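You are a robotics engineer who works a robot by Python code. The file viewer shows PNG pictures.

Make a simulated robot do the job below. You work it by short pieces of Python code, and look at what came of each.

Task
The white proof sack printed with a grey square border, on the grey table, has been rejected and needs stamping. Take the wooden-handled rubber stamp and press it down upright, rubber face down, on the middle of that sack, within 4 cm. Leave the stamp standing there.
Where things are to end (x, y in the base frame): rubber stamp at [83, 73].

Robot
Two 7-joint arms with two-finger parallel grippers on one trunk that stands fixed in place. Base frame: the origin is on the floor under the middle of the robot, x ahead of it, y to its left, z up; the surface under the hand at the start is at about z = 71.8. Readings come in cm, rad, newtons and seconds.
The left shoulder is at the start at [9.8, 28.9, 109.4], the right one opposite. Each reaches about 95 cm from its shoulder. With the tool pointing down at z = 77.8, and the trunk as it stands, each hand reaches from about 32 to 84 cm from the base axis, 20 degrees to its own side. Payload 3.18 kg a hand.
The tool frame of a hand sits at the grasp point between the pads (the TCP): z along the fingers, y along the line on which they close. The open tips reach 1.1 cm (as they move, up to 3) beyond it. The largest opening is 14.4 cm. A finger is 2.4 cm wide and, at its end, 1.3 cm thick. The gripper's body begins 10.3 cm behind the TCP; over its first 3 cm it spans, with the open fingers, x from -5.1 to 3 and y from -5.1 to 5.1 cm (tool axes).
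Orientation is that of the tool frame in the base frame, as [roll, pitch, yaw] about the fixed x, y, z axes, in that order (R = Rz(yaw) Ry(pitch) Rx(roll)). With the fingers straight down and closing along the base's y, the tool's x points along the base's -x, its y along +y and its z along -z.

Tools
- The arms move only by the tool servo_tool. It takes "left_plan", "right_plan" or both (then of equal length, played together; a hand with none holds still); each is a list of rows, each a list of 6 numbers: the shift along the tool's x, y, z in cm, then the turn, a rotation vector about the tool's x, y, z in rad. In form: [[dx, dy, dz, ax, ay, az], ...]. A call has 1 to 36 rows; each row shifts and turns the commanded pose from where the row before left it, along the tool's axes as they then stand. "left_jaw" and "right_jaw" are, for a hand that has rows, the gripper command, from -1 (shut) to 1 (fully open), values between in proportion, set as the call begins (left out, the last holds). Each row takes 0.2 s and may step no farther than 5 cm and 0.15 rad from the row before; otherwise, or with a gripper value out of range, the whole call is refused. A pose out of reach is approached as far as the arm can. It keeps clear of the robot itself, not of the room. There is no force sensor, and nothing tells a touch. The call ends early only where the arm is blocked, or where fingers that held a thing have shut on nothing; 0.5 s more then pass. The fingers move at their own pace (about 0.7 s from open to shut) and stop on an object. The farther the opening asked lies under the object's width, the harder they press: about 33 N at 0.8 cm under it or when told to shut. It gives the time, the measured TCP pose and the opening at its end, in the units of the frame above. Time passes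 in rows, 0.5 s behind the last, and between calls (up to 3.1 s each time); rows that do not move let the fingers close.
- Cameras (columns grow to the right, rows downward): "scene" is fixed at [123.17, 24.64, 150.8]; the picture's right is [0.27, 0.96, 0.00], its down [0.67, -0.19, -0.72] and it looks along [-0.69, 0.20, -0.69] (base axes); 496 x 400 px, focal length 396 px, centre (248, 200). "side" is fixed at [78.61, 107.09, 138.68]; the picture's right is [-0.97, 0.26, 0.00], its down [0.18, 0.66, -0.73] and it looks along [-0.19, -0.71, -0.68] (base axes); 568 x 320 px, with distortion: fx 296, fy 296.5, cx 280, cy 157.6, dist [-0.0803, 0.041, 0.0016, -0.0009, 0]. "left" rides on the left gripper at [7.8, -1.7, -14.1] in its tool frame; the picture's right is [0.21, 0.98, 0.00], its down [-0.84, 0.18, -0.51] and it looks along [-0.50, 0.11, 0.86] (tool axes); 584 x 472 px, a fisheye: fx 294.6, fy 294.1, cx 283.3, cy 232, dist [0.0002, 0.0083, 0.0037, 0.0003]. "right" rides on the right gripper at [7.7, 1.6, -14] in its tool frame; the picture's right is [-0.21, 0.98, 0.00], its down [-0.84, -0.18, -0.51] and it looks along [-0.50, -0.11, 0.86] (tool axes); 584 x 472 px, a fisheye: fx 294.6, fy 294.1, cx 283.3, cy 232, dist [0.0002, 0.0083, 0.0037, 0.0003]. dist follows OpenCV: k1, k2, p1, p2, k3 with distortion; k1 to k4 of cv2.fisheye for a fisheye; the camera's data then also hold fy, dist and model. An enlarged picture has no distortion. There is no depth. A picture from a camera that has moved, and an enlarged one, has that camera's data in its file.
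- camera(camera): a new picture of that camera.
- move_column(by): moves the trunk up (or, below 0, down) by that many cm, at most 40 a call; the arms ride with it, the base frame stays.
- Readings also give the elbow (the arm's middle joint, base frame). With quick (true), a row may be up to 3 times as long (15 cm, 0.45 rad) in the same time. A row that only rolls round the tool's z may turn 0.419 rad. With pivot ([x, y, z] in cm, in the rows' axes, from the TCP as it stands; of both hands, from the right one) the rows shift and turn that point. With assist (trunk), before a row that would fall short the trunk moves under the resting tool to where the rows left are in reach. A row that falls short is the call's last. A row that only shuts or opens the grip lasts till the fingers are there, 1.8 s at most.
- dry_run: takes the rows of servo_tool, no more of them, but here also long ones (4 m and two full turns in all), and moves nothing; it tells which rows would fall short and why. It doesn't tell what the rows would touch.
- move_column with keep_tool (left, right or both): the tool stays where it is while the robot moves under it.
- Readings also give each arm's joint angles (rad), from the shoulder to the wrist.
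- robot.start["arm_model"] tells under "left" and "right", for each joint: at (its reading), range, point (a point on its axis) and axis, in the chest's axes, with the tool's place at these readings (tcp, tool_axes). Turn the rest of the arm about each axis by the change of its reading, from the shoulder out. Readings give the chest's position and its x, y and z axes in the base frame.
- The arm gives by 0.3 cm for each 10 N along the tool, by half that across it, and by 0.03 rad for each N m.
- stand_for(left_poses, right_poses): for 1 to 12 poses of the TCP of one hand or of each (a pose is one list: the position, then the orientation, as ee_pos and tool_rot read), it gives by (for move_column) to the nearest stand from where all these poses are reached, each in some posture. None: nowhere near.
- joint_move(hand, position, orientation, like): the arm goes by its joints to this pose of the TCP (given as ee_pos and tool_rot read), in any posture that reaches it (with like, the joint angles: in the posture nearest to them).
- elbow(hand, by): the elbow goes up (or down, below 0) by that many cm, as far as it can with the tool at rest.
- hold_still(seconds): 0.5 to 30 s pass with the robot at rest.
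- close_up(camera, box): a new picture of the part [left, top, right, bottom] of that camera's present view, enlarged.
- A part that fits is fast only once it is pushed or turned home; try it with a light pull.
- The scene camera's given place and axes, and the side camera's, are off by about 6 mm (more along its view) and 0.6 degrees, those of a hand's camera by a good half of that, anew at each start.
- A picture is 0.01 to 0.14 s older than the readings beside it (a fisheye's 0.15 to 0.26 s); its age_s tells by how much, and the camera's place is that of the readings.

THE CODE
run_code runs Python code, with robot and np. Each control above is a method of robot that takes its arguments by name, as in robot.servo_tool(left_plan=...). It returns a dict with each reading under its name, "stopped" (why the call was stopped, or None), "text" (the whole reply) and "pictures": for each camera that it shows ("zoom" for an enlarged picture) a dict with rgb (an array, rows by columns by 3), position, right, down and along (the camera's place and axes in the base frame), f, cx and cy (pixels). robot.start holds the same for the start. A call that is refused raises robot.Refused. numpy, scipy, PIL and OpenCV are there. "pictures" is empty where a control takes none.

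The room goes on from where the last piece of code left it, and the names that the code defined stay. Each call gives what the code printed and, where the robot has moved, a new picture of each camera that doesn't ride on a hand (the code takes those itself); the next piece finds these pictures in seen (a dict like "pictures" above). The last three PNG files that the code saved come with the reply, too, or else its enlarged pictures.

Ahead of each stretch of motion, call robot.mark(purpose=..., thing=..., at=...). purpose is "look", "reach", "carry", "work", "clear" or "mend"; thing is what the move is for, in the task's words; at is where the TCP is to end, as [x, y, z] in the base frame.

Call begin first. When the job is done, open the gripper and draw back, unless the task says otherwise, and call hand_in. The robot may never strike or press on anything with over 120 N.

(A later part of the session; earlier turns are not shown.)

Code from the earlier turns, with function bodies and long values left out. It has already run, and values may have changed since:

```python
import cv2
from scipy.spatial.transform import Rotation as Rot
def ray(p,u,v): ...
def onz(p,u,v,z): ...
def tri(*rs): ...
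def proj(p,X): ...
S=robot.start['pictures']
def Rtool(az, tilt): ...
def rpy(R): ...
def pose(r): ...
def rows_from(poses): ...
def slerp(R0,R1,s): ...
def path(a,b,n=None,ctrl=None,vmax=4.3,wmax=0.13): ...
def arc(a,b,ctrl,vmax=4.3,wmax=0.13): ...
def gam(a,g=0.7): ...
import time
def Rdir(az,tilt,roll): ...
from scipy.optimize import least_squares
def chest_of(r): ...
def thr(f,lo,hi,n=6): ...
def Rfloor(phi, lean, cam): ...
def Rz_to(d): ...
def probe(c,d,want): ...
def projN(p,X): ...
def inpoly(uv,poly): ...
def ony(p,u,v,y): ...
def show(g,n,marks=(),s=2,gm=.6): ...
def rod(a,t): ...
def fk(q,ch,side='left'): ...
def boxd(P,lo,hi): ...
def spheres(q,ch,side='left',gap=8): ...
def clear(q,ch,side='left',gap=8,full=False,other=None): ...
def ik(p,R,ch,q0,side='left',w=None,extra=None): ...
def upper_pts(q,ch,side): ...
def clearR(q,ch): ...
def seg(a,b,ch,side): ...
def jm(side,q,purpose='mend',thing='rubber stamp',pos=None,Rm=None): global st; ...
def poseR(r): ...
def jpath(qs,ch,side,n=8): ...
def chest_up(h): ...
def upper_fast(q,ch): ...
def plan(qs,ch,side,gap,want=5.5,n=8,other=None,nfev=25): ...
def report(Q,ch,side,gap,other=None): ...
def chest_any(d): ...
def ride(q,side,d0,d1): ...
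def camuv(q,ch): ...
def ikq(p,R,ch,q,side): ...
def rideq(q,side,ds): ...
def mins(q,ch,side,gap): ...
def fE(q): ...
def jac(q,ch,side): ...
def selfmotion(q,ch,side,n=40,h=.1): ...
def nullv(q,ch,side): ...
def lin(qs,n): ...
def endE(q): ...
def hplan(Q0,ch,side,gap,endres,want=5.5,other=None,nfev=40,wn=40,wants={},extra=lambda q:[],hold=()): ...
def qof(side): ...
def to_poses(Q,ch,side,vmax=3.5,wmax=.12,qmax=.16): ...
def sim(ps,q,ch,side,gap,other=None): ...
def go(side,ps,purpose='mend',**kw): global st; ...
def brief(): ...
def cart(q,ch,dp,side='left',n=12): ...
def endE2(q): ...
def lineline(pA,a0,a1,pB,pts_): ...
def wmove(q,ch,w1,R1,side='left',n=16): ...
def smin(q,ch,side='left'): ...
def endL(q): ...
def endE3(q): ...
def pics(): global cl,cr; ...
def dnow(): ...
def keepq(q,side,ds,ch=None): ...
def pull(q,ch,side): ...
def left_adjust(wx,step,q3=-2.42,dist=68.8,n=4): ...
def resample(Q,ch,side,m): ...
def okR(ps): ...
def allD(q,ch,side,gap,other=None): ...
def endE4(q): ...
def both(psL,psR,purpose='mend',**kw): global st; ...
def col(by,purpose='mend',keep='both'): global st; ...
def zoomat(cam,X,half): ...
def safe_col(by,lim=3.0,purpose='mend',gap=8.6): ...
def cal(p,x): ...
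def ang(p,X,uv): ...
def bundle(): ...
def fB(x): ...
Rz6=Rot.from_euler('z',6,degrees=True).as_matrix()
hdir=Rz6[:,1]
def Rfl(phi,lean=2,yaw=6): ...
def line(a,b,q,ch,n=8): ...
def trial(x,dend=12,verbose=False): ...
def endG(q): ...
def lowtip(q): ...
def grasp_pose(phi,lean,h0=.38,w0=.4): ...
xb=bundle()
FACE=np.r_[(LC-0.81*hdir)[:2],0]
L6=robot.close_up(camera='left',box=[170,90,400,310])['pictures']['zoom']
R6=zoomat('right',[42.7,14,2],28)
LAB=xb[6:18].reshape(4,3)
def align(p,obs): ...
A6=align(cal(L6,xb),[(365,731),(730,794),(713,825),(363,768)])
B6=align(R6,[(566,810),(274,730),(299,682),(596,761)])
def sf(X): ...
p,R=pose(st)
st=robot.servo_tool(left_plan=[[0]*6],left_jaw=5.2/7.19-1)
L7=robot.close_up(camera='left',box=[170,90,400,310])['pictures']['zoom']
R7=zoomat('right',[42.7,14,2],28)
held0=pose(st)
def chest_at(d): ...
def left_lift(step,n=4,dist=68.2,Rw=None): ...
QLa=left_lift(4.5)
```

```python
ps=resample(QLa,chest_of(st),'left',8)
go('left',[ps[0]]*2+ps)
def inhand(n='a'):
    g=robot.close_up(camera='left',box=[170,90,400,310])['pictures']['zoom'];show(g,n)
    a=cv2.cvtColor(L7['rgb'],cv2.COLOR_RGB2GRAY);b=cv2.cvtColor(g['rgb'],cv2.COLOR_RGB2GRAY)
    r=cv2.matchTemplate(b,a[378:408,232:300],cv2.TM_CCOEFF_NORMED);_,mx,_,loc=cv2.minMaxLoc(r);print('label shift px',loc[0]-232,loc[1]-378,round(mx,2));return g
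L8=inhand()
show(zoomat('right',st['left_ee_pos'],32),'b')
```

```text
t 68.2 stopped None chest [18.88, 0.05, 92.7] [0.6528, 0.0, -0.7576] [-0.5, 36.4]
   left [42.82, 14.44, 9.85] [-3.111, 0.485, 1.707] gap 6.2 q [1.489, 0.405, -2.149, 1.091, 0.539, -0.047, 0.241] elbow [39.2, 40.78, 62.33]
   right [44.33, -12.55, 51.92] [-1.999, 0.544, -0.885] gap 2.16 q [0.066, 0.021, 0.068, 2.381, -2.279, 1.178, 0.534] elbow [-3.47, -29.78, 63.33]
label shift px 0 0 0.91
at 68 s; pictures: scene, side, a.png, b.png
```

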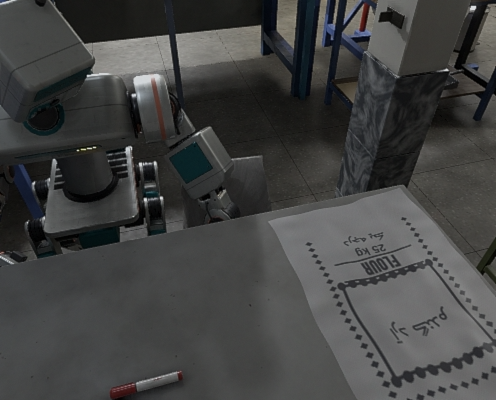

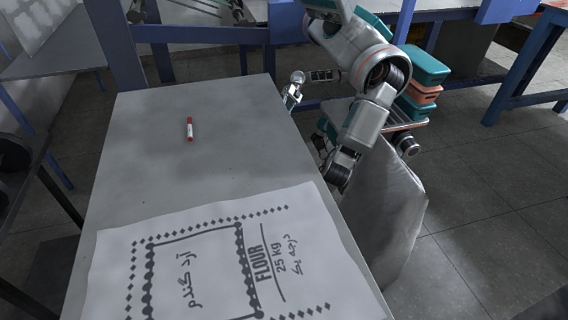

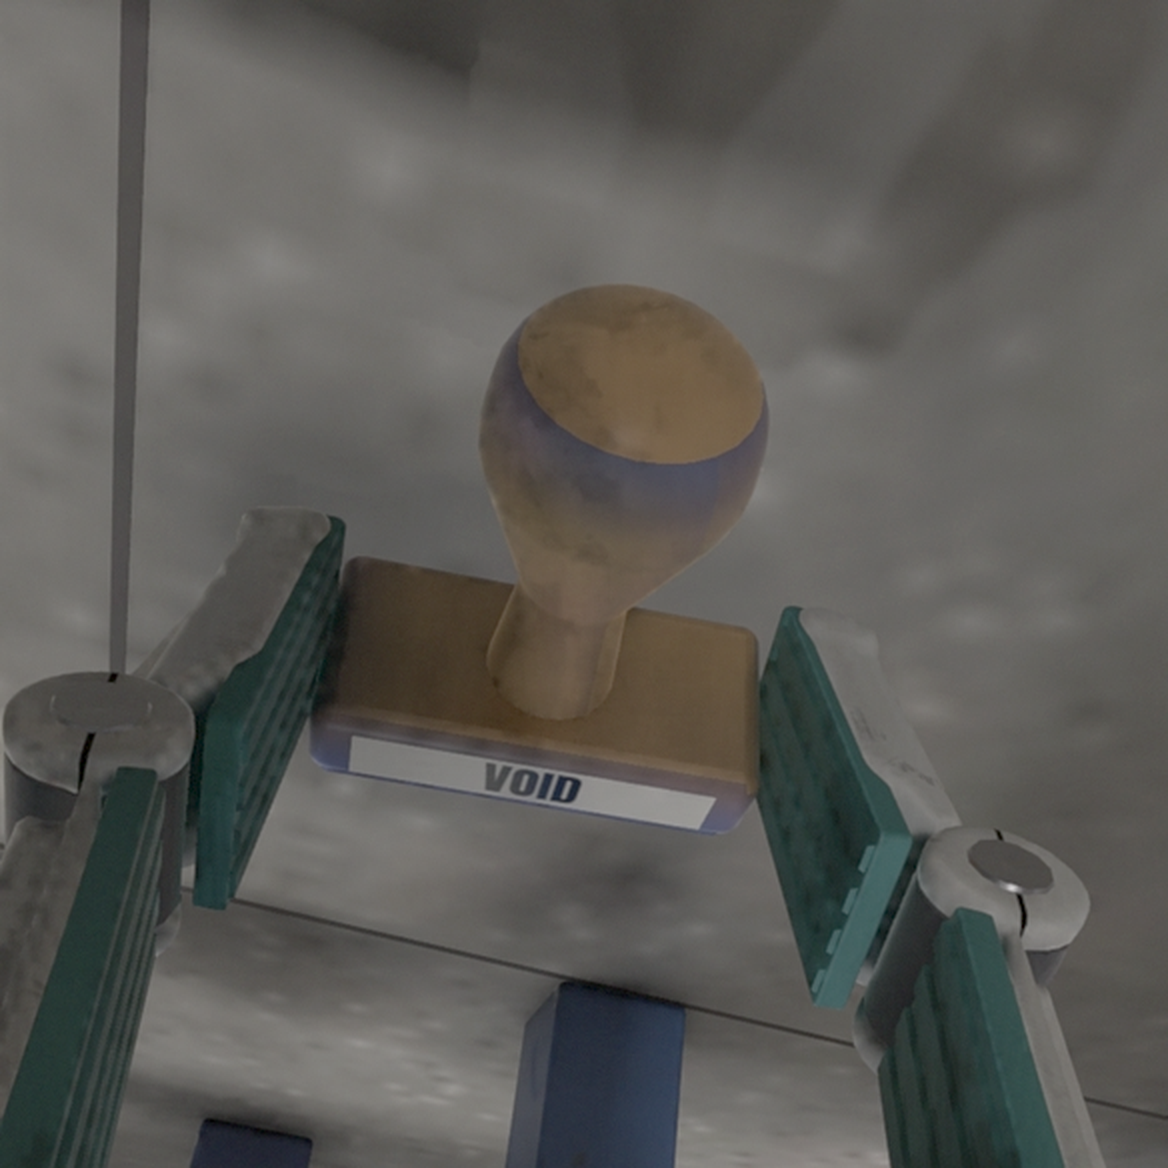

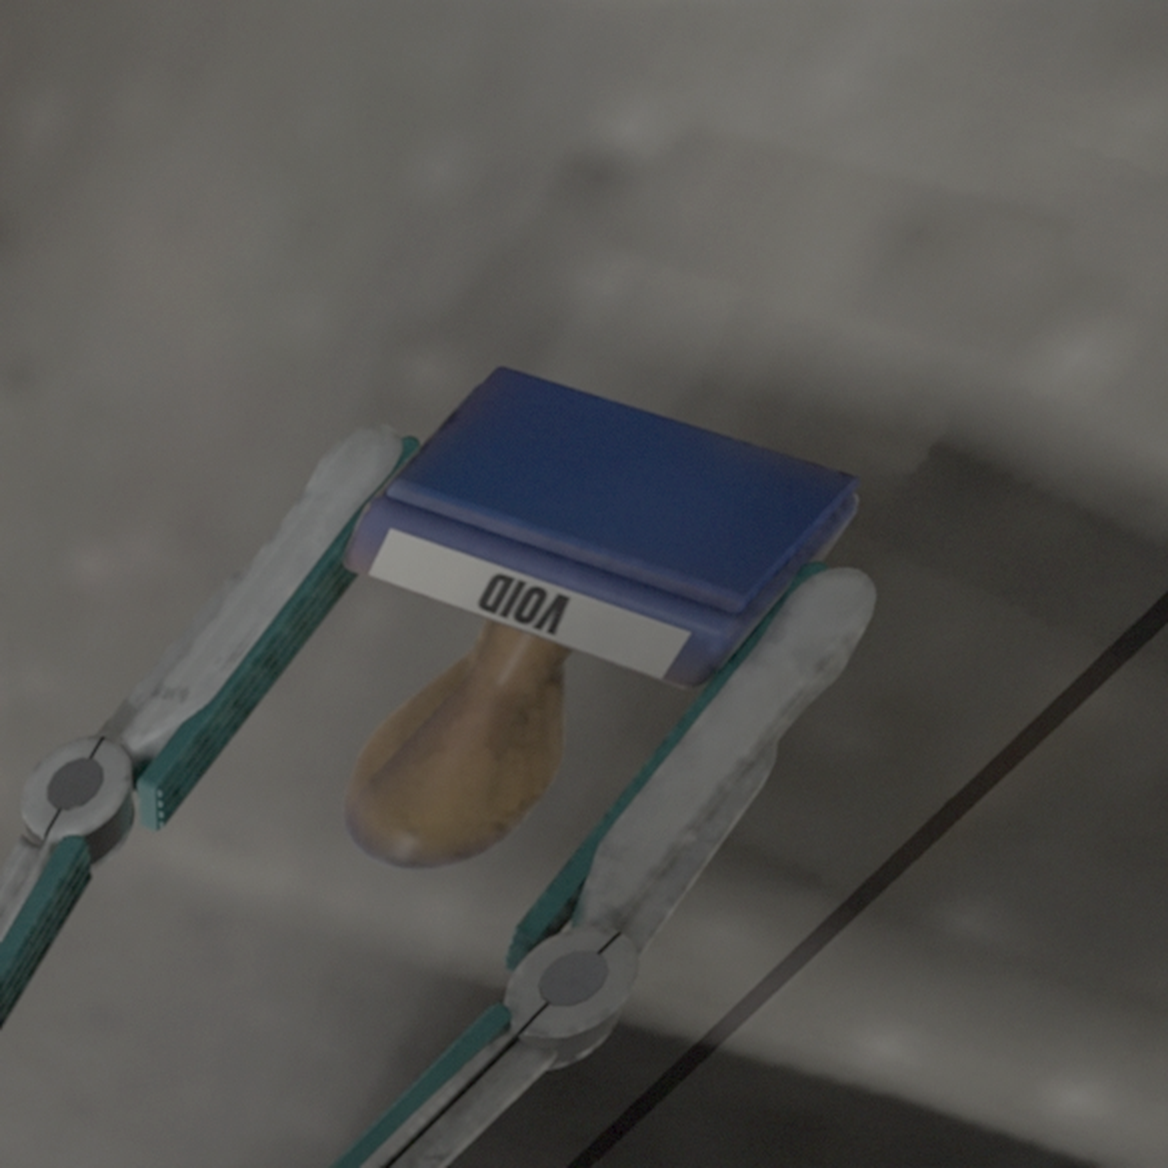

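```python
safe_col(4.7,3.0,gap=6);inhand()
QLa=left_lift(5.0)
```

```text
t 69.9 stopped None chest [16.38, -0.0, 97.23] [0.7689, 0.0, -0.6394] [-5.2, 31.7]
   left [42.67, 14.35, 9.7] [-3.111, 0.485, 1.709] gap 6.2 q [1.283, 0.175, -2.398, 0.656, 0.518, 0.257, 0.372] elbow [36.2, 33.23, 64.6]
   right [44.32, -12.54, 51.9] [-2.003, 0.551, -0.886] gap 2.16 q [-0.009, 0.014, 0.063, 2.21, -2.232, 1.152, 0.456] elbow [-3.2, -29.59, 66.06]
predicted {'left': array([ 1.28,  0.16, -2.43,  0.64,  0.56,  0.27,  0.35]), 'right': array([-0.01,  0.02,  0.06,  2.21, -2.23,  1.15,  0.45])}
{'table': 6.3, 'sack': 4.3} {'apron': 5.8, 'plat': 7.6, 'hips': 6.6, 'bed': 5.2, 'rail': 6.1, 'leg': 4.9, 'env': 4.6} {'panel': 1.9, 'roller': 5.2, 'table': 32.9, 'head': 18.5, 'rest': (0.1, 'apron')}
label shift px 0 0 0.96
[ 1.28  0.17 -2.4   0.66  0.52  0.26  0.37] [42.75 14.35  9.9 ] [ 0.03 -0.47 -0.88] {'table': 6.3, 'sack': 4.3}
[ 1.3   0.22 -2.35  0.74  0.52  0.22  0.34] [42.77 14.21 10.81] [ 0.04 -0.48 -0.88] {'table': 5.6, 'sack': 4.9}
[ 1.33  0.28 -2.28  0.86  0.52  0.16  0.3 ] [42.8  14.   12.42] [ 0.04 -0.49 -0.87] {'table': 4.8, 'apron': 7.6, 'sack': 4.8}
[ 1.35  0.37 -2.2   1.01  0.52  0.08  0.25] [42.83 13.79 14.64] [ 0.05 -0.51 -0.86] {'table': 4.4, 'apron': 7.4, 'knee': 7.9, 'sack': 4.6}
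[ 1.35  0.46 -2.11  1.16  0.49 -0.    0.22] [42.91 13.6  17.35] [ 0.06 -0.53 -0.85] {'table': 4.6, 'apron': 7.6, 'knee': 7.8, 'sack': 4.5}
 keep 7.8 [ 1.35  0.46 -2.11  1.16  0.49 -0.    0.22] {'table': 4.5, 'apron': 7.5, 'knee': 7.9, 'sack': 4.6}
 keep 6.1 [ 1.29  0.39 -2.17  1.03  0.5   0.09  0.23] {'table': 5.1, 'apron': 8.0, 'knee': 7.9, 'sack': 4.7}
 keep 4.5 [ 1.22  0.3  -2.25  0.87  0.5   0.2   0.26] {'table': 6.0, 'knee': 7.9, 'sack': 4.9}
 keep 2.8 [ 1.13  0.2  -2.36  0.67  0.49  0.34  0.31] {'table': 7.8, 'knee': 7.9, 'sack': 4.9}
at 70 s; pictures: scene, side, a.png
```

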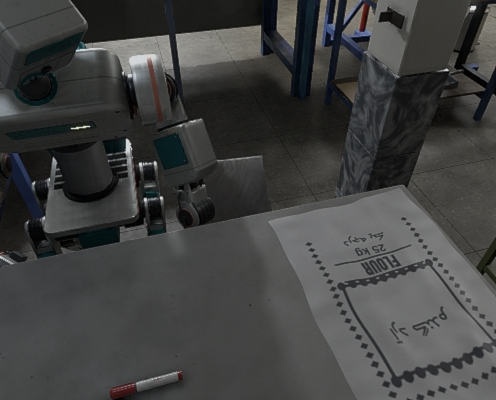

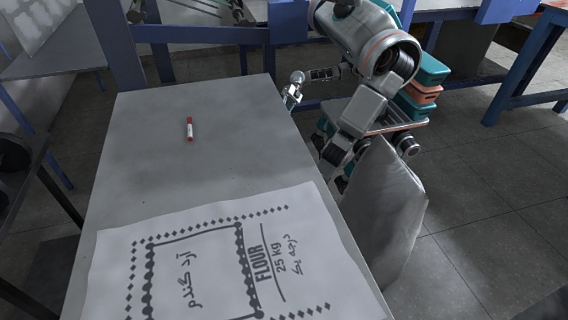

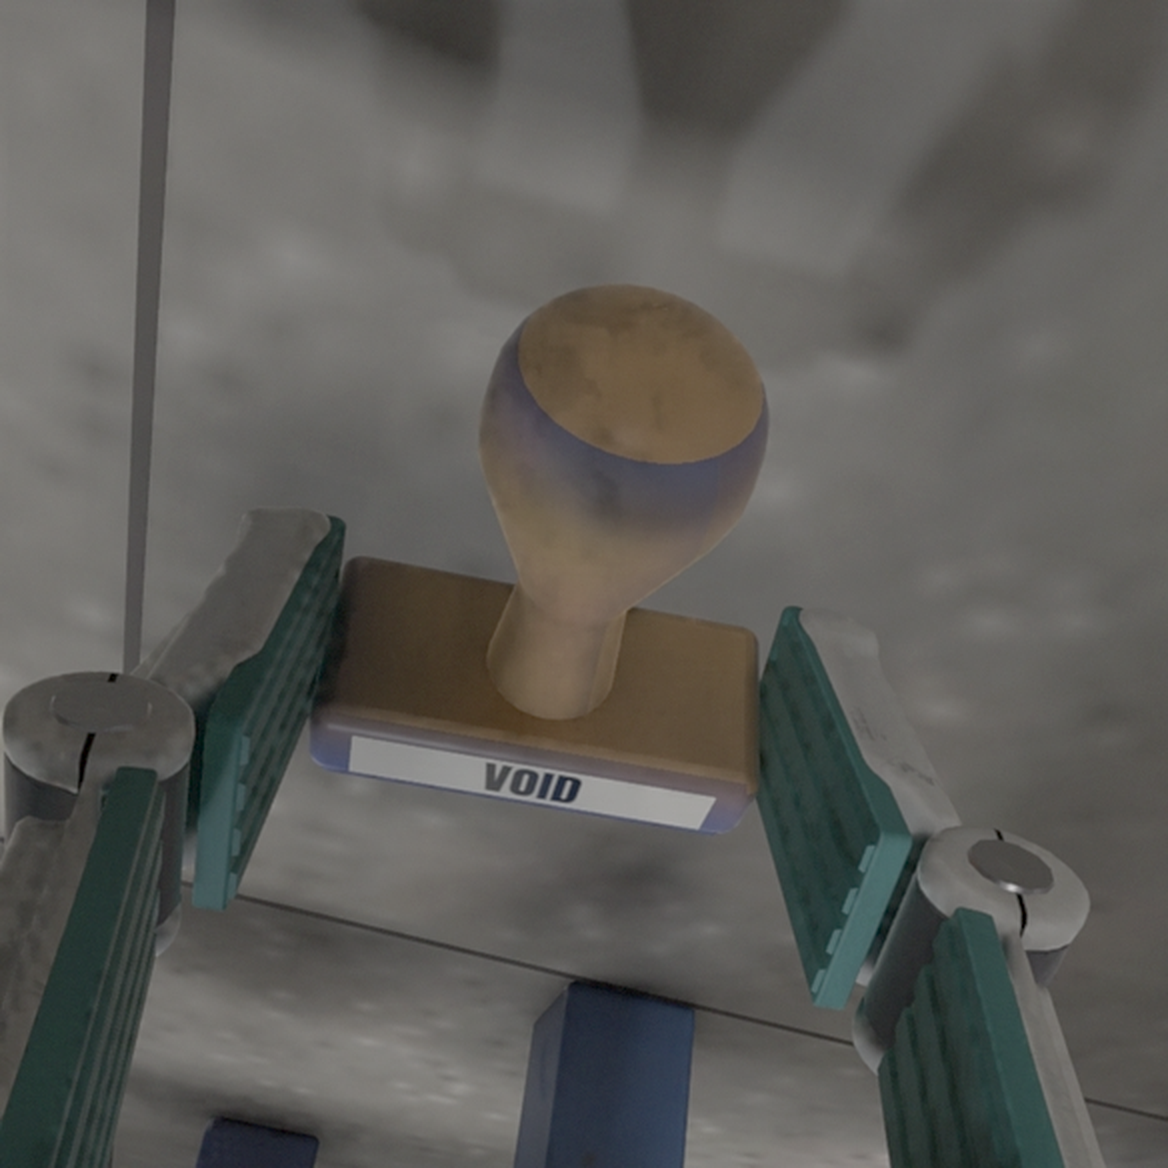

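```python
QLa=left_lift(10.0,n=7)
ps=resample(QLa,chest_of(st),'left',10)
for e in (0,-.2,.2):
    qs,m=sim(ps,qof('left')+e*nullv(qof('left'),chest_of(st),'left'),chest_of(st),'left',6);print(qs[-1],m)
```

```text
[ 1.28  0.17 -2.4   0.66  0.52  0.26  0.37] [42.75 14.35  9.9 ] [ 0.03 -0.47 -0.88] {'table': 6.3, 'sack': 4.3}
[ 1.3   0.21 -2.36  0.72  0.53  0.23  0.35] [42.76 14.22 10.62] [ 0.03 -0.48 -0.88] {'table': 5.7, 'sack': 4.8}
[ 1.32  0.26 -2.31  0.82  0.53  0.18  0.33] [42.75 14.06 11.89] [ 0.04 -0.49 -0.87] {'table': 4.9, 'apron': 7.7, 'sack': 4.9}
[ 1.35  0.32 -2.25  0.95  0.54  0.12  0.3 ] [42.75 13.89 13.64] [ 0.04 -0.5  -0.86] {'table': 4.3, 'apron': 7.2, 'knee': 8.0, 'sack': 4.9}
[ 1.37  0.4  -2.18  1.08  0.53  0.04  0.28] [42.76 13.74 15.8 ] [ 0.04 -0.51 -0.86] {'table': 4.0, 'apron': 7.0, 'knee': 7.9, 'sack': 4.9}
[ 1.38  0.48 -2.12  1.22  0.52 -0.04  0.27] [42.83 13.62 18.33] [ 0.05 -0.52 -0.85] {'table': 4.0, 'apron': 7.0, 'knee': 7.9, 'sack': 5.0}
[ 1.39  0.55 -2.06  1.35  0.5  -0.12  0.26] [42.92 13.55 21.15] [ 0.07 -0.53 -0.84] {'table': 4.3, 'apron': 7.3, 'knee': 7.8, 'sack': 4.9}
[ 1.4   0.63 -2.01  1.49  0.47 -0.21  0.27] [43.03 13.54 24.21] [ 0.09 -0.54 -0.84] {'table': 4.8, 'apron': 7.6, 'knee': 7.6, 'sack': 4.9}
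 keep 7.8 [ 1.4   0.63 -2.01  1.49  0.47 -0.21  0.27] {'table': 4.8, 'apron': 7.5, 'knee': 7.7, 'sack': 5.0}
 keep 4.5 [ 1.29  0.52 -2.09  1.29  0.48 -0.07  0.26] {'table': 5.6, 'apron': 7.5, 'knee': 7.7, 'sack': 5.4}
 keep 1.1 [ 1.16  0.38 -2.2   1.03  0.49  0.11  0.27] {'table': 6.9, 'apron': 7.8, 'knee': 7.7, 'sack': 5.8}
 keep -2.2 [ 1.    0.2  -2.38  0.67  0.48  0.36  0.35] {'knee': 7.7, 'sack': 5.6}
[ 1.4   0.63 -2.01  1.49  0.48 -0.22  0.26] {'table': 4.0, 'apron': 7.0, 'knee': 7.6, 'sack': 4.7}
[ 1.43  0.62 -2.06  1.49  0.35 -0.2   0.41] {'table': 3.9, 'apron': 6.9, 'knee': 7.6, 'sack': 4.3}
[ 1.37  0.64 -1.95  1.49  0.6  -0.23  0.11] {'table': 3.8, 'apron': 6.8, 'knee': 7.6, 'sack': 4.6}
at 70 s; pictures: none, as the robot has not moved
```

```python
if go('left',resample(QLa,chest_of(st),'left',12)): safe_col(10.0,3.0,gap=6)
L8=inhand()
```

```text
t 72.8 stopped None chest [16.38, -0.0, 97.23] [0.7689, 0.0, -0.6393] [-5.2, 31.7]
   left [43.05, 13.48, 24.09] [3.114, 0.575, 1.678] gap 6.2 q [1.403, 0.63, -2.012, 1.494, 0.476, -0.213, 0.258] elbow [37.25, 47.87, 71.34]
   right [44.36, -12.53, 51.96] [-2.001, 0.548, -0.883] gap 2.16 q [-0.007, 0.014, 0.063, 2.211, -2.232, 1.154, 0.457] elbow [-3.18, -29.78, 66.21]
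t 75.2 stopped None chest [9.53, 0.11, 107.36] [0.9514, 0.0, -0.3079] [-15.2, 21.7]
   left [43.04, 13.61, 24.09] [3.117, 0.575, 1.679] gap 6.2 q [0.986, 0.194, -2.382, 0.656, 0.469, 0.368, 0.358] elbow [32.17, 33.51, 77.19]
   right [44.34, -12.51, 52.07] [-2.0, 0.552, -0.886] gap 2.16 q [-0.133, 0.002, 0.059, 1.754, -2.101, 1.094, 0.237] elbow [-1.45, -29.06, 72.51]
predicted {'left': array([ 1.  ,  0.2 , -2.38,  0.67,  0.48,  0.36,  0.34]), 'right': array([-0.13,  0.  ,  0.06,  1.76, -2.1 ,  1.1 ,  0.24])}
{'knee': 7.6, 'sack': 5.4} {'apron': 5.8, 'plat': 7.6, 'bed': 5.2, 'rail': 6.2, 'leg': 4.9, 'env': 4.5} {'panel': 9.2, 'roller': 8.7, 'table': 42.7, 'head': 18.0, 'rest': (0.1, 'apron')}
label shift px 0 0 0.95
at 75 s; pictures: scene, side, a.png
```

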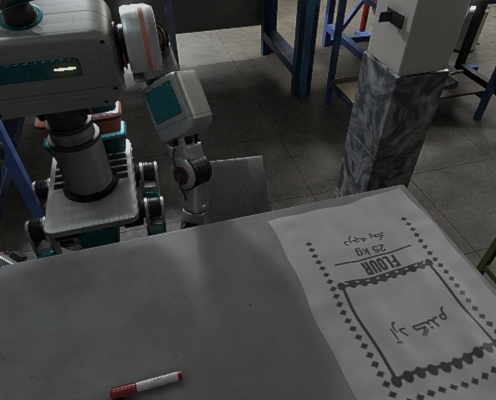

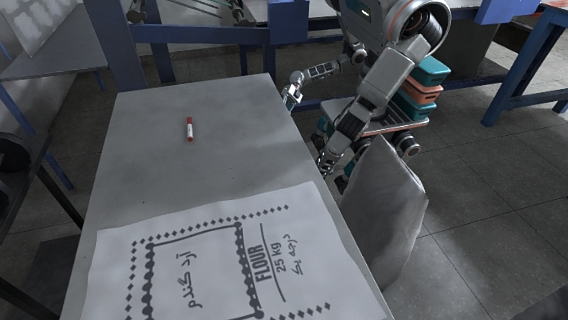

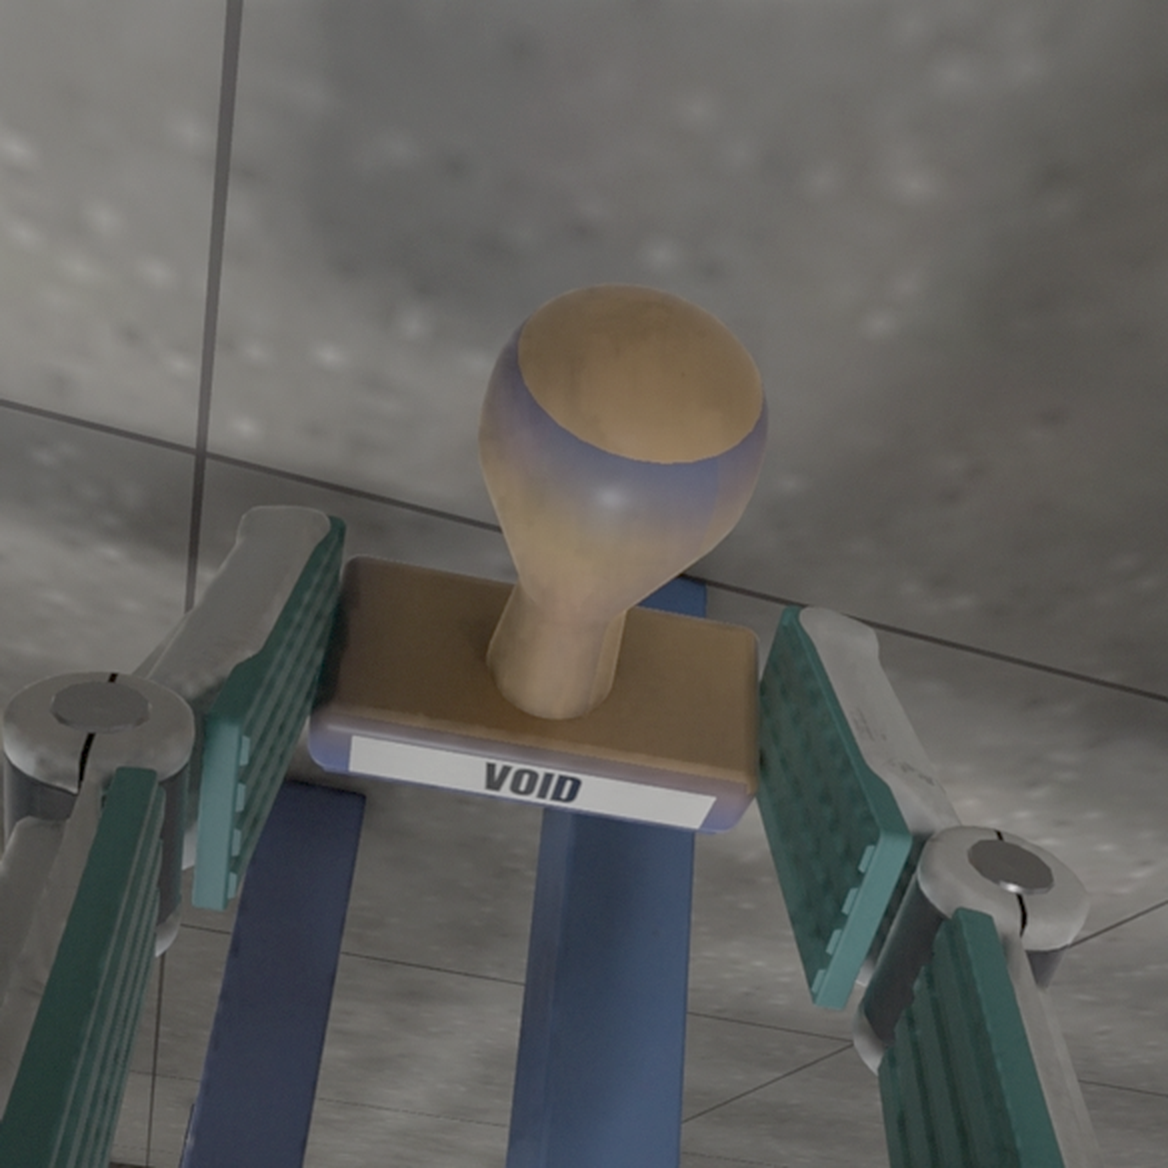

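```python
ch=chest_of(st);f_t=held0[1].T@(FACE-.15*hdir+[0,0,1.45]-held0[0]);f_t[1]=0
phe=np.radians(24.5);a_t=np.array([np.cos(phe),0,-np.sin(phe)]);print(f_t)
_sph=spheres
def spheres(q,ch,side='left',gap=8):
    P,r,n=_sph(q,ch,side,gap)
    if side=='left':
        p,R,_,_=fk(q,ch);P=np.r_[P,[p+R@(f_t+6.1*a_t),p+R@(f_t+.9*a_t)]];r=np.r_[r,2,3];n=n+['stamp']*2
    return P,r,n
def place(az,h):
    R=Rdir(az,90-24.5,180);return np.array([83,73,71.9+h])-R@f_t,R
print(place(30,0)[0],place(30,0)[1]@a_t)
oR=spheres(qof('right'),ch,'right',2.2)
def endP(q):
    p,R,pt,_=fk(q,ch);az=np.degrees(np.arctan2(R[1,2],R[0,2]))
    return np.r_[2*(p+R@f_t-[83,73,80]),60*(R@a_t-[0,0,1]),.05*(az-30),.5*max(0,92-pt[3][2])]
t0=time.time();cand=[];ql=qof('left')
for via in ([[1.2,.65,-1.95,1.7,.5,-.4,.2],[.9,1.3,-1.3,2.3,.5,-1.1,0],[.9,1.6,-1.1,2.3,.5,-1.5,-.8],[1.4,1.4,-1.4,1.8,.5,-1.2,-1.2],[1.75,1.09,-1.8,1.1,.46,-.61,-1.38]],
            [[1.2,.65,-1.95,1.7,.5,-.4,.2],[1.5,1.3,-1.9,2.3,.5,-1.1,0],[1.8,1.6,-1.9,2.3,.5,-1.2,-.8],[1.9,1.4,-1.9,1.8,.5,-1.0,-1.2],[1.9,1.09,-1.9,1.1,.46,-.61,-1.38]]):
    Q,c=hplan(lin([ql]+via,28),ch,'left',6.2,endP,want=5.5,nfev=60,other=oR,extra=lambda q:[60*max(0,.05-smin(q,ch))])
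    cand.append((c,Q));print(c,time.time()-t0)
    for q in Q[::2]:
        f=fk(q,ch);print(q,f[0],f[2][3],round(smin(q,ch),3),mins(q,ch,'left',6.2))
```

```text
[-1.66  0.    3.  ]
[81.23 71.98 74.66] [0. 0. 1.]
6.240626774216089 31.484891176223755
[ 0.99  0.19 -2.38  0.66  0.47  0.37  0.36] [43.01 13.69 24.12] [32.18 33.87 77.08] 0.048 {'knee': 7.6, 'sack': 5.4}
[ 1.02  0.35 -2.2   0.87  0.5   0.26  0.23] [45.18 15.66 27.23] [32.78 39.23 78.93] 0.059 {'table': 7.5, 'apron': 7.9, 'sack': 5.5}
[ 1.02  0.62 -1.95  1.22  0.5   0.06  0.1 ] [46.93 19.35 33.42] [30.84 47.81 82.19] 0.062 {'table': 7.3, 'apron': 6.4, 'sack': 5.5}
[ 0.99  0.95 -1.77  1.65  0.45 -0.21  0.09] [45.5  26.02 42.1 ] [25.69 56.9  88.01] 0.057 {'table': 6.9, 'apron': 5.2, 'sack': 5.3}
[ 1.02  1.38 -1.71  2.04  0.46 -0.45  0.16] [42.62 38.86 52.66] [17.68 64.07 98.8 ] 0.048 {'table': 5.6, 'apron': 5.4, 'sack': 5.4}
[ 1.07  1.83 -1.65  2.29  0.58 -0.53  0.25] [38.67 51.65 64.83] [  6.79  64.92 111.25] 0.051 {'table': 5.5, 'apron': 7.8, 'sack': 6.8}
[ 1.14  2.15 -1.5   2.39  0.67 -0.53  0.28] [39.54 60.22 77.67] [ -1.15  61.12 118.69] 0.065 {'table': 5.3}
[ 1.19  2.04 -1.36  2.28  0.65 -0.58  0.26] [48.74 62.69 83.33] [  1.3   62.84 115.95] 0.064 {'table': 5.9}
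[ 1.21  1.81 -1.27  2.12  0.58 -0.65  0.18] [58.2  62.85 84.65] [  7.52  65.03 111.06] 0.061 {'table': 6.8}
[ 1.22  1.61 -1.22  1.96  0.5  -0.73  0.03] [65.45 63.28 84.9 ] [ 13.15  65.46 106.77] 0.067 {'table': 7.0}
[ 1.25  1.46 -1.2   1.81  0.46 -0.8  -0.2 ] [70.66 64.32 84.73] [ 17.59  64.84 103.58] 0.077 {'table': 6.9}
[ 1.3   1.35 -1.23  1.67  0.45 -0.83 -0.49] [74.46 65.87 84.3 ] [ 21.21  63.79 101.61] 0.085 {'table': 6.9}
[ 1.38  1.25 -1.28  1.52  0.46 -0.85 -0.81] [77.32 67.76 83.74] [ 24.3   62.62 100.67] 0.09 {'table': 7.1}
[ 1.46  1.18 -1.36  1.38  0.49 -0.86 -1.15] [79.54 69.79 83.19] [ 27.08  61.38 100.48] 0.092 {'table': 6.4}
[ 1.55  1.1  -1.45  1.23  0.54 -0.85 -1.5 ] [81.31 71.83 82.75] [ 29.71  60.02 100.74] 0.091 {'table': 5.9, 'apron': 7.9}
7.578746946540453 67.33894157409668
[ 0.99  0.19 -2.38  0.66  0.47  0.37  0.36] [43.01 13.69 24.12] [32.18 33.87 77.08] 0.048 {'knee': 7.6, 'sack': 5.4}
[ 1.03  0.37 -2.2   0.9   0.51  0.25  0.24] [44.91 15.83 27.62] [32.92 39.82 79.27] 0.06 {'table': 7.4, 'apron': 7.8, 'sack': 5.5}
[ 1.07  0.65 -2.01  1.3   0.52  0.01  0.16] [45.74 20.25 34.32] [31.55 48.88 83.65] 0.062 {'table': 6.8, 'apron': 6.3, 'sack': 5.5}
[ 1.18  0.99 -1.98  1.74  0.53 -0.3   0.18] [44.13 28.28 43.41] [27.6  57.84 91.26] 0.058 {'table': 5.9, 'apron': 5.1, 'sack': 5.1}
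[ 1.35  1.49 -2.    2.13  0.66 -0.51  0.17] [40.95 42.03 56.03] [ 15.65  65.04 102.75] 0.048 {'table': 6.2, 'apron': 5.7, 'sack': 5.5}
[ 1.42  2.04 -1.82  2.37  0.81 -0.52  0.16] [38.85 53.79 71.42] [ -1.13  62.84 112.14] 0.056 {'table': 5.2}
[ 1.57  2.04 -1.61  2.34  0.72 -0.51  0.08] [50.33 57.47 85.52] [ -1.46  62.91 110.79] 0.058 {}
[ 1.59  1.79 -1.58  2.18  0.55 -0.6  -0.05] [59.81 57.4  86.82] [  6.94  65.2  108.09] 0.056 {}
[ 1.58  1.58 -1.57  2.02  0.42 -0.7  -0.25] [66.75 57.81 85.73] [ 14.01  65.4  105.93] 0.065 {'table': 7.9}
[ 1.58  1.45 -1.58  1.88  0.35 -0.76 -0.46] [71.3  59.15 84.68] [ 18.57  64.72 104.45] 0.074 {'table': 7.4}
[ 1.6   1.36 -1.61  1.75  0.33 -0.78 -0.67] [74.37 61.19 83.92] [ 21.54  63.94 103.69] 0.079 {'table': 7.3}
[ 1.64  1.3  -1.65  1.62  0.35 -0.76 -0.86] [76.67 63.66 83.39] [ 23.78  63.19 103.4 ] 0.081 {'table': 6.7}
[ 1.68  1.24 -1.69  1.5   0.39 -0.75 -1.04] [78.52 66.36 83.02] [ 25.79  62.39 103.39] 0.081 {'table': 6.3}
[ 1.72  1.18 -1.74  1.37  0.45 -0.73 -1.22] [80.04 69.15 82.81] [ 27.78  61.48 103.58] 0.081 {'table': 6.0, 'apron': 8.0}
[ 1.77  1.12 -1.8   1.24  0.53 -0.72 -1.41] [81.26 71.92 82.75] [ 29.81  60.41 103.87] 0.08 {'table': 5.9, 'apron': 7.9}
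at 75 s; pictures: none, as the robot has not moved
```

```python
QX=cand[0][1]
ps=to_poses(QX[:14],ch,'left',vmax=3.8);print(len(ps),robot.dry_run(left_plan=rows_from(ps))['text'],ps[-1][0])
for e in (0,-.35,-.18,.18,.35):
    qs,m=sim(ps,qof('left')+e*nullv(qof('left'),ch,'left'),ch,'left',6.2,oR);print(e,qs[-1],m)
rw=np.array(rows_from(ps));print(np.linalg.norm(rw[:,:3],axis=1).max(),np.linalg.norm(rw[:,3:],axis=1).max())
```

```text
35 every row is in reach [43.78 62.12 81.52]
0 [ 1.17  2.13 -1.42  2.35  0.66 -0.55  0.29] {'table': 5.0, 'apron': 4.8, 'knee': 7.7, 'env': 8.5, 'sack': 5.0}
-0.35 [ 1.41  2.12 -1.56  2.35  0.84 -0.64  0.08] {'table': 5.0, 'apron': 4.8, 'knee': 7.7, 'env': 8.3, 'sack': 4.9}
-0.18 [ 1.29  2.12 -1.49  2.35  0.76 -0.59  0.18] {'table': 5.0, 'apron': 4.8, 'knee': 7.7, 'env': 8.4, 'sack': 5.0}
0.18 [ 1.05  2.14 -1.36  2.35  0.56 -0.51  0.41] {'table': 5.0, 'apron': 4.8, 'knee': 7.7, 'env': 8.5, 'sack': 5.0}
0.35 [ 0.96  2.16 -1.3   2.35  0.45 -0.49  0.53] {'table': 5.0, 'apron': 4.8, 'knee': 7.7, 'env': 8.6, 'sack': 5.0}
3.6921491888928033 0.06734839232555805
at 75 s; pictures: scene, side
```

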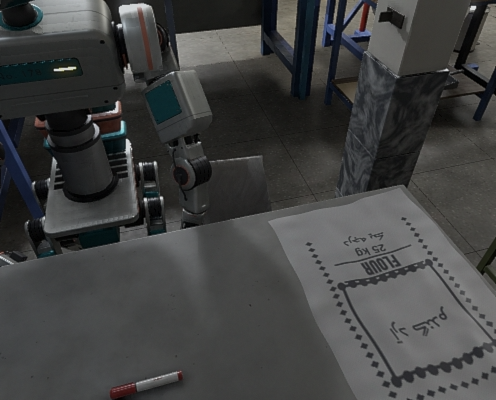

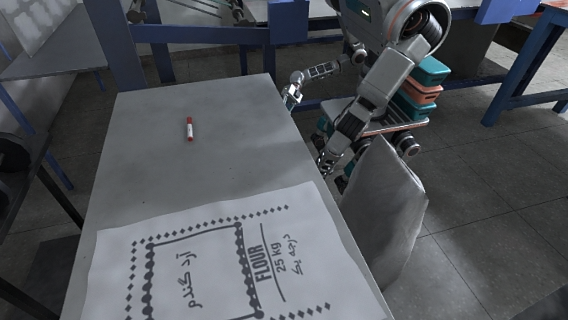

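```python
go('left',ps);L8=inhand()
ch=chest_of(st);Q0=QX[13:].copy();Q0[0]=qof('left')
def endP(q):
    p,R,pt,_=fk(q,ch);az=np.degrees(np.arctan2(R[1,2],R[0,2]))
    return np.r_[3*(p+R@f_t-[82.5,72.6,77.5]),100*(R@a_t-[0,0,1]),.05*(az-30),.5*max(0,95-pt[3][2])]
QY,c=hplan(Q0,ch,'left',6.2,endP,want=5,nfev=40,extra=lambda q:[60*max(0,.05-smin(q,ch))])
Re=fk(QY[-1],ch)[1];AZ=np.degrees(np.arctan2(Re[1,2],Re[0,2]));HOV=place(AZ,2.0)
QY=np.r_[QY,[line(fk(QY[-1],ch)[:2],HOV,QY[-1],ch)[-1]]]
ps=to_poses(QY,ch,'left',vmax=3.8,wmax=.125);ps[0]=pose(st);print(AZ,len(ps),robot.dry_run(left_plan=rows_from(ps))['text'])
for e in (0,-.25,.25):
    qs,m=sim(ps[:-5],qof('left')+e*nullv(qof('left'),ch,'left'),ch,'left',6.2);print(e,qs[-1],fk(qs[-1],ch)[2][3],m)
print(np.array([np.r_[p+R@f_t,R@a_t] for p,R in ps[::2]]))
```

```text
t 82.5 stopped None chest [9.54, -0.1, 107.43] [0.9522, 0.0, -0.3055] [-15.2, 21.7]
   left [43.7, 62.0, 81.8] [2.391, 0.266, 2.134] gap 6.2 q [1.148, 2.135, -1.408, 2.347, 0.654, -0.532, 0.291] elbow [-0.94, 61.39, 118.65]
   right [44.42, -12.44, 52.06] [-1.999, 0.549, -0.887] gap 2.16 q [-0.133, 0.002, 0.059, 1.754, -2.101, 1.094, 0.237] elbow [-1.53, -29.16, 72.47]
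label shift px 0 0 0.69
34.451068994725404 25 every row is in reach
0 [ 1.45  1.15 -1.38  1.31  0.46 -0.83 -1.26] [ 27.86  60.67 100.01] {'table': 4.9, 'apron': 7.0}
-0.25 [ 1.58  1.15 -1.56  1.31  0.46 -0.82 -1.18] [ 28.31  60.74 101.63] {'table': 4.9, 'apron': 7.0}
0.25 [ 1.33  1.13 -1.19  1.31  0.46 -0.85 -1.34] [27.48 60.47 98.33] {'table': 4.9, 'apron': 7.0}
[[46.59 61.25 80.12 -0.75  0.66  0.05]
 [50.44 61.69 80.59 -0.72  0.69  0.05]
 [55.71 62.22 81.22 -0.68  0.73  0.07]
 [61.58 62.78 81.35 -0.64  0.76  0.14]
 [67.24 63.58 81.35 -0.6   0.76  0.25]
 [71.91 64.67 81.07 -0.56  0.73  0.4 ]
 [75.43 66.04 80.56 -0.49  0.65  0.58]
 [78.05 67.66 80.16 -0.4   0.54  0.74]
 [80.   69.36 79.92 -0.29  0.39  0.87]
 [81.4  70.94 79.56 -0.18  0.23  0.96]
 [82.2  72.13 78.69 -0.06  0.07  1.  ]
 [82.71 72.8  76.56  0.01 -0.01  1.  ]
 [83.   73.   73.9   0.   -0.    1.  ]]
at 83 s; pictures: scene, side, a.png
```

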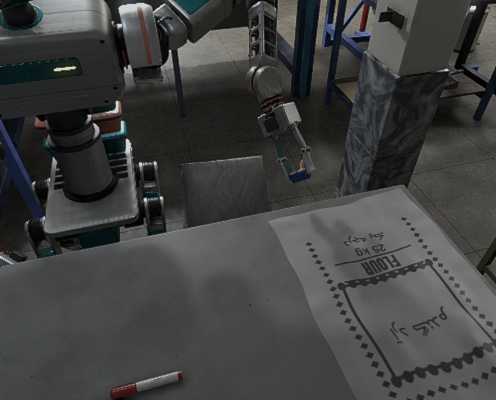

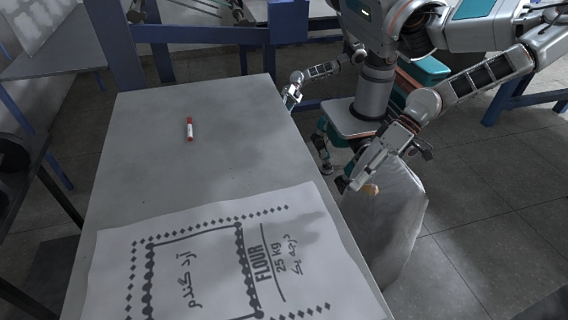

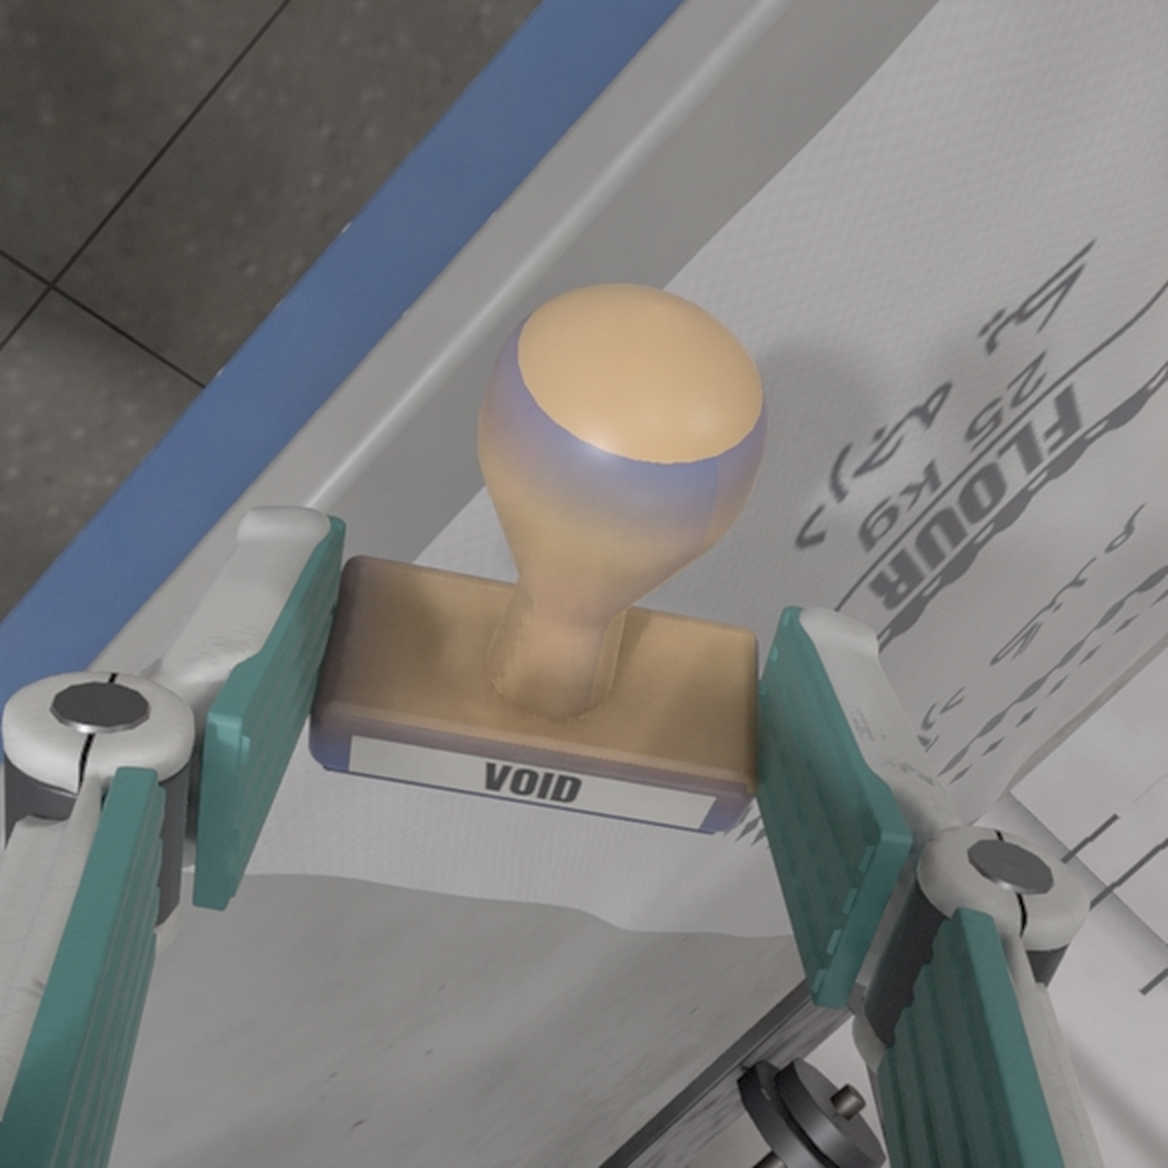

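```python
go('left',ps,purpose='carry');L9=inhand()
p,R=pose(st);print('face',p+R@f_t,'axis',R@a_t)
def zfix(cam,X,hw,hh):
    u,v=proj(S[cam],X);return robot.close_up(camera=cam,box=[int(u-hw),int(v-hh),int(u+hw),int(v+hh)])['pictures']['zoom']
H2=zfix('side',[82,73,76],60,34);show(H2,'b');H3=zfix('scene',[83,73,76],42,34);show(H3,'c')
```

```text
t 87.9 stopped None chest [9.44, -0.02, 107.31] [0.9515, 0.0, -0.3077] [-15.2, 21.7]
   left [81.43, 71.75, 76.59] [-3.14, -1.151, 0.601] gap 6.2 q [1.421, 1.038, -1.414, 1.129, 0.367, -0.757, -1.393] elbow [30.5, 58.54, 97.82]
   right [44.44, -12.45, 52.08] [-1.999, 0.549, -0.887] gap 2.16 q [-0.131, 0.003, 0.059, 1.758, -2.103, 1.094, 0.239] elbow [-1.56, -29.17, 72.59]
label shift px 0 0 0.7
face [83.13 72.92 73.85] axis [-0.01 -0.    1.  ]
at 88 s; pictures: scene, side, a.png, b.png, c.png
```

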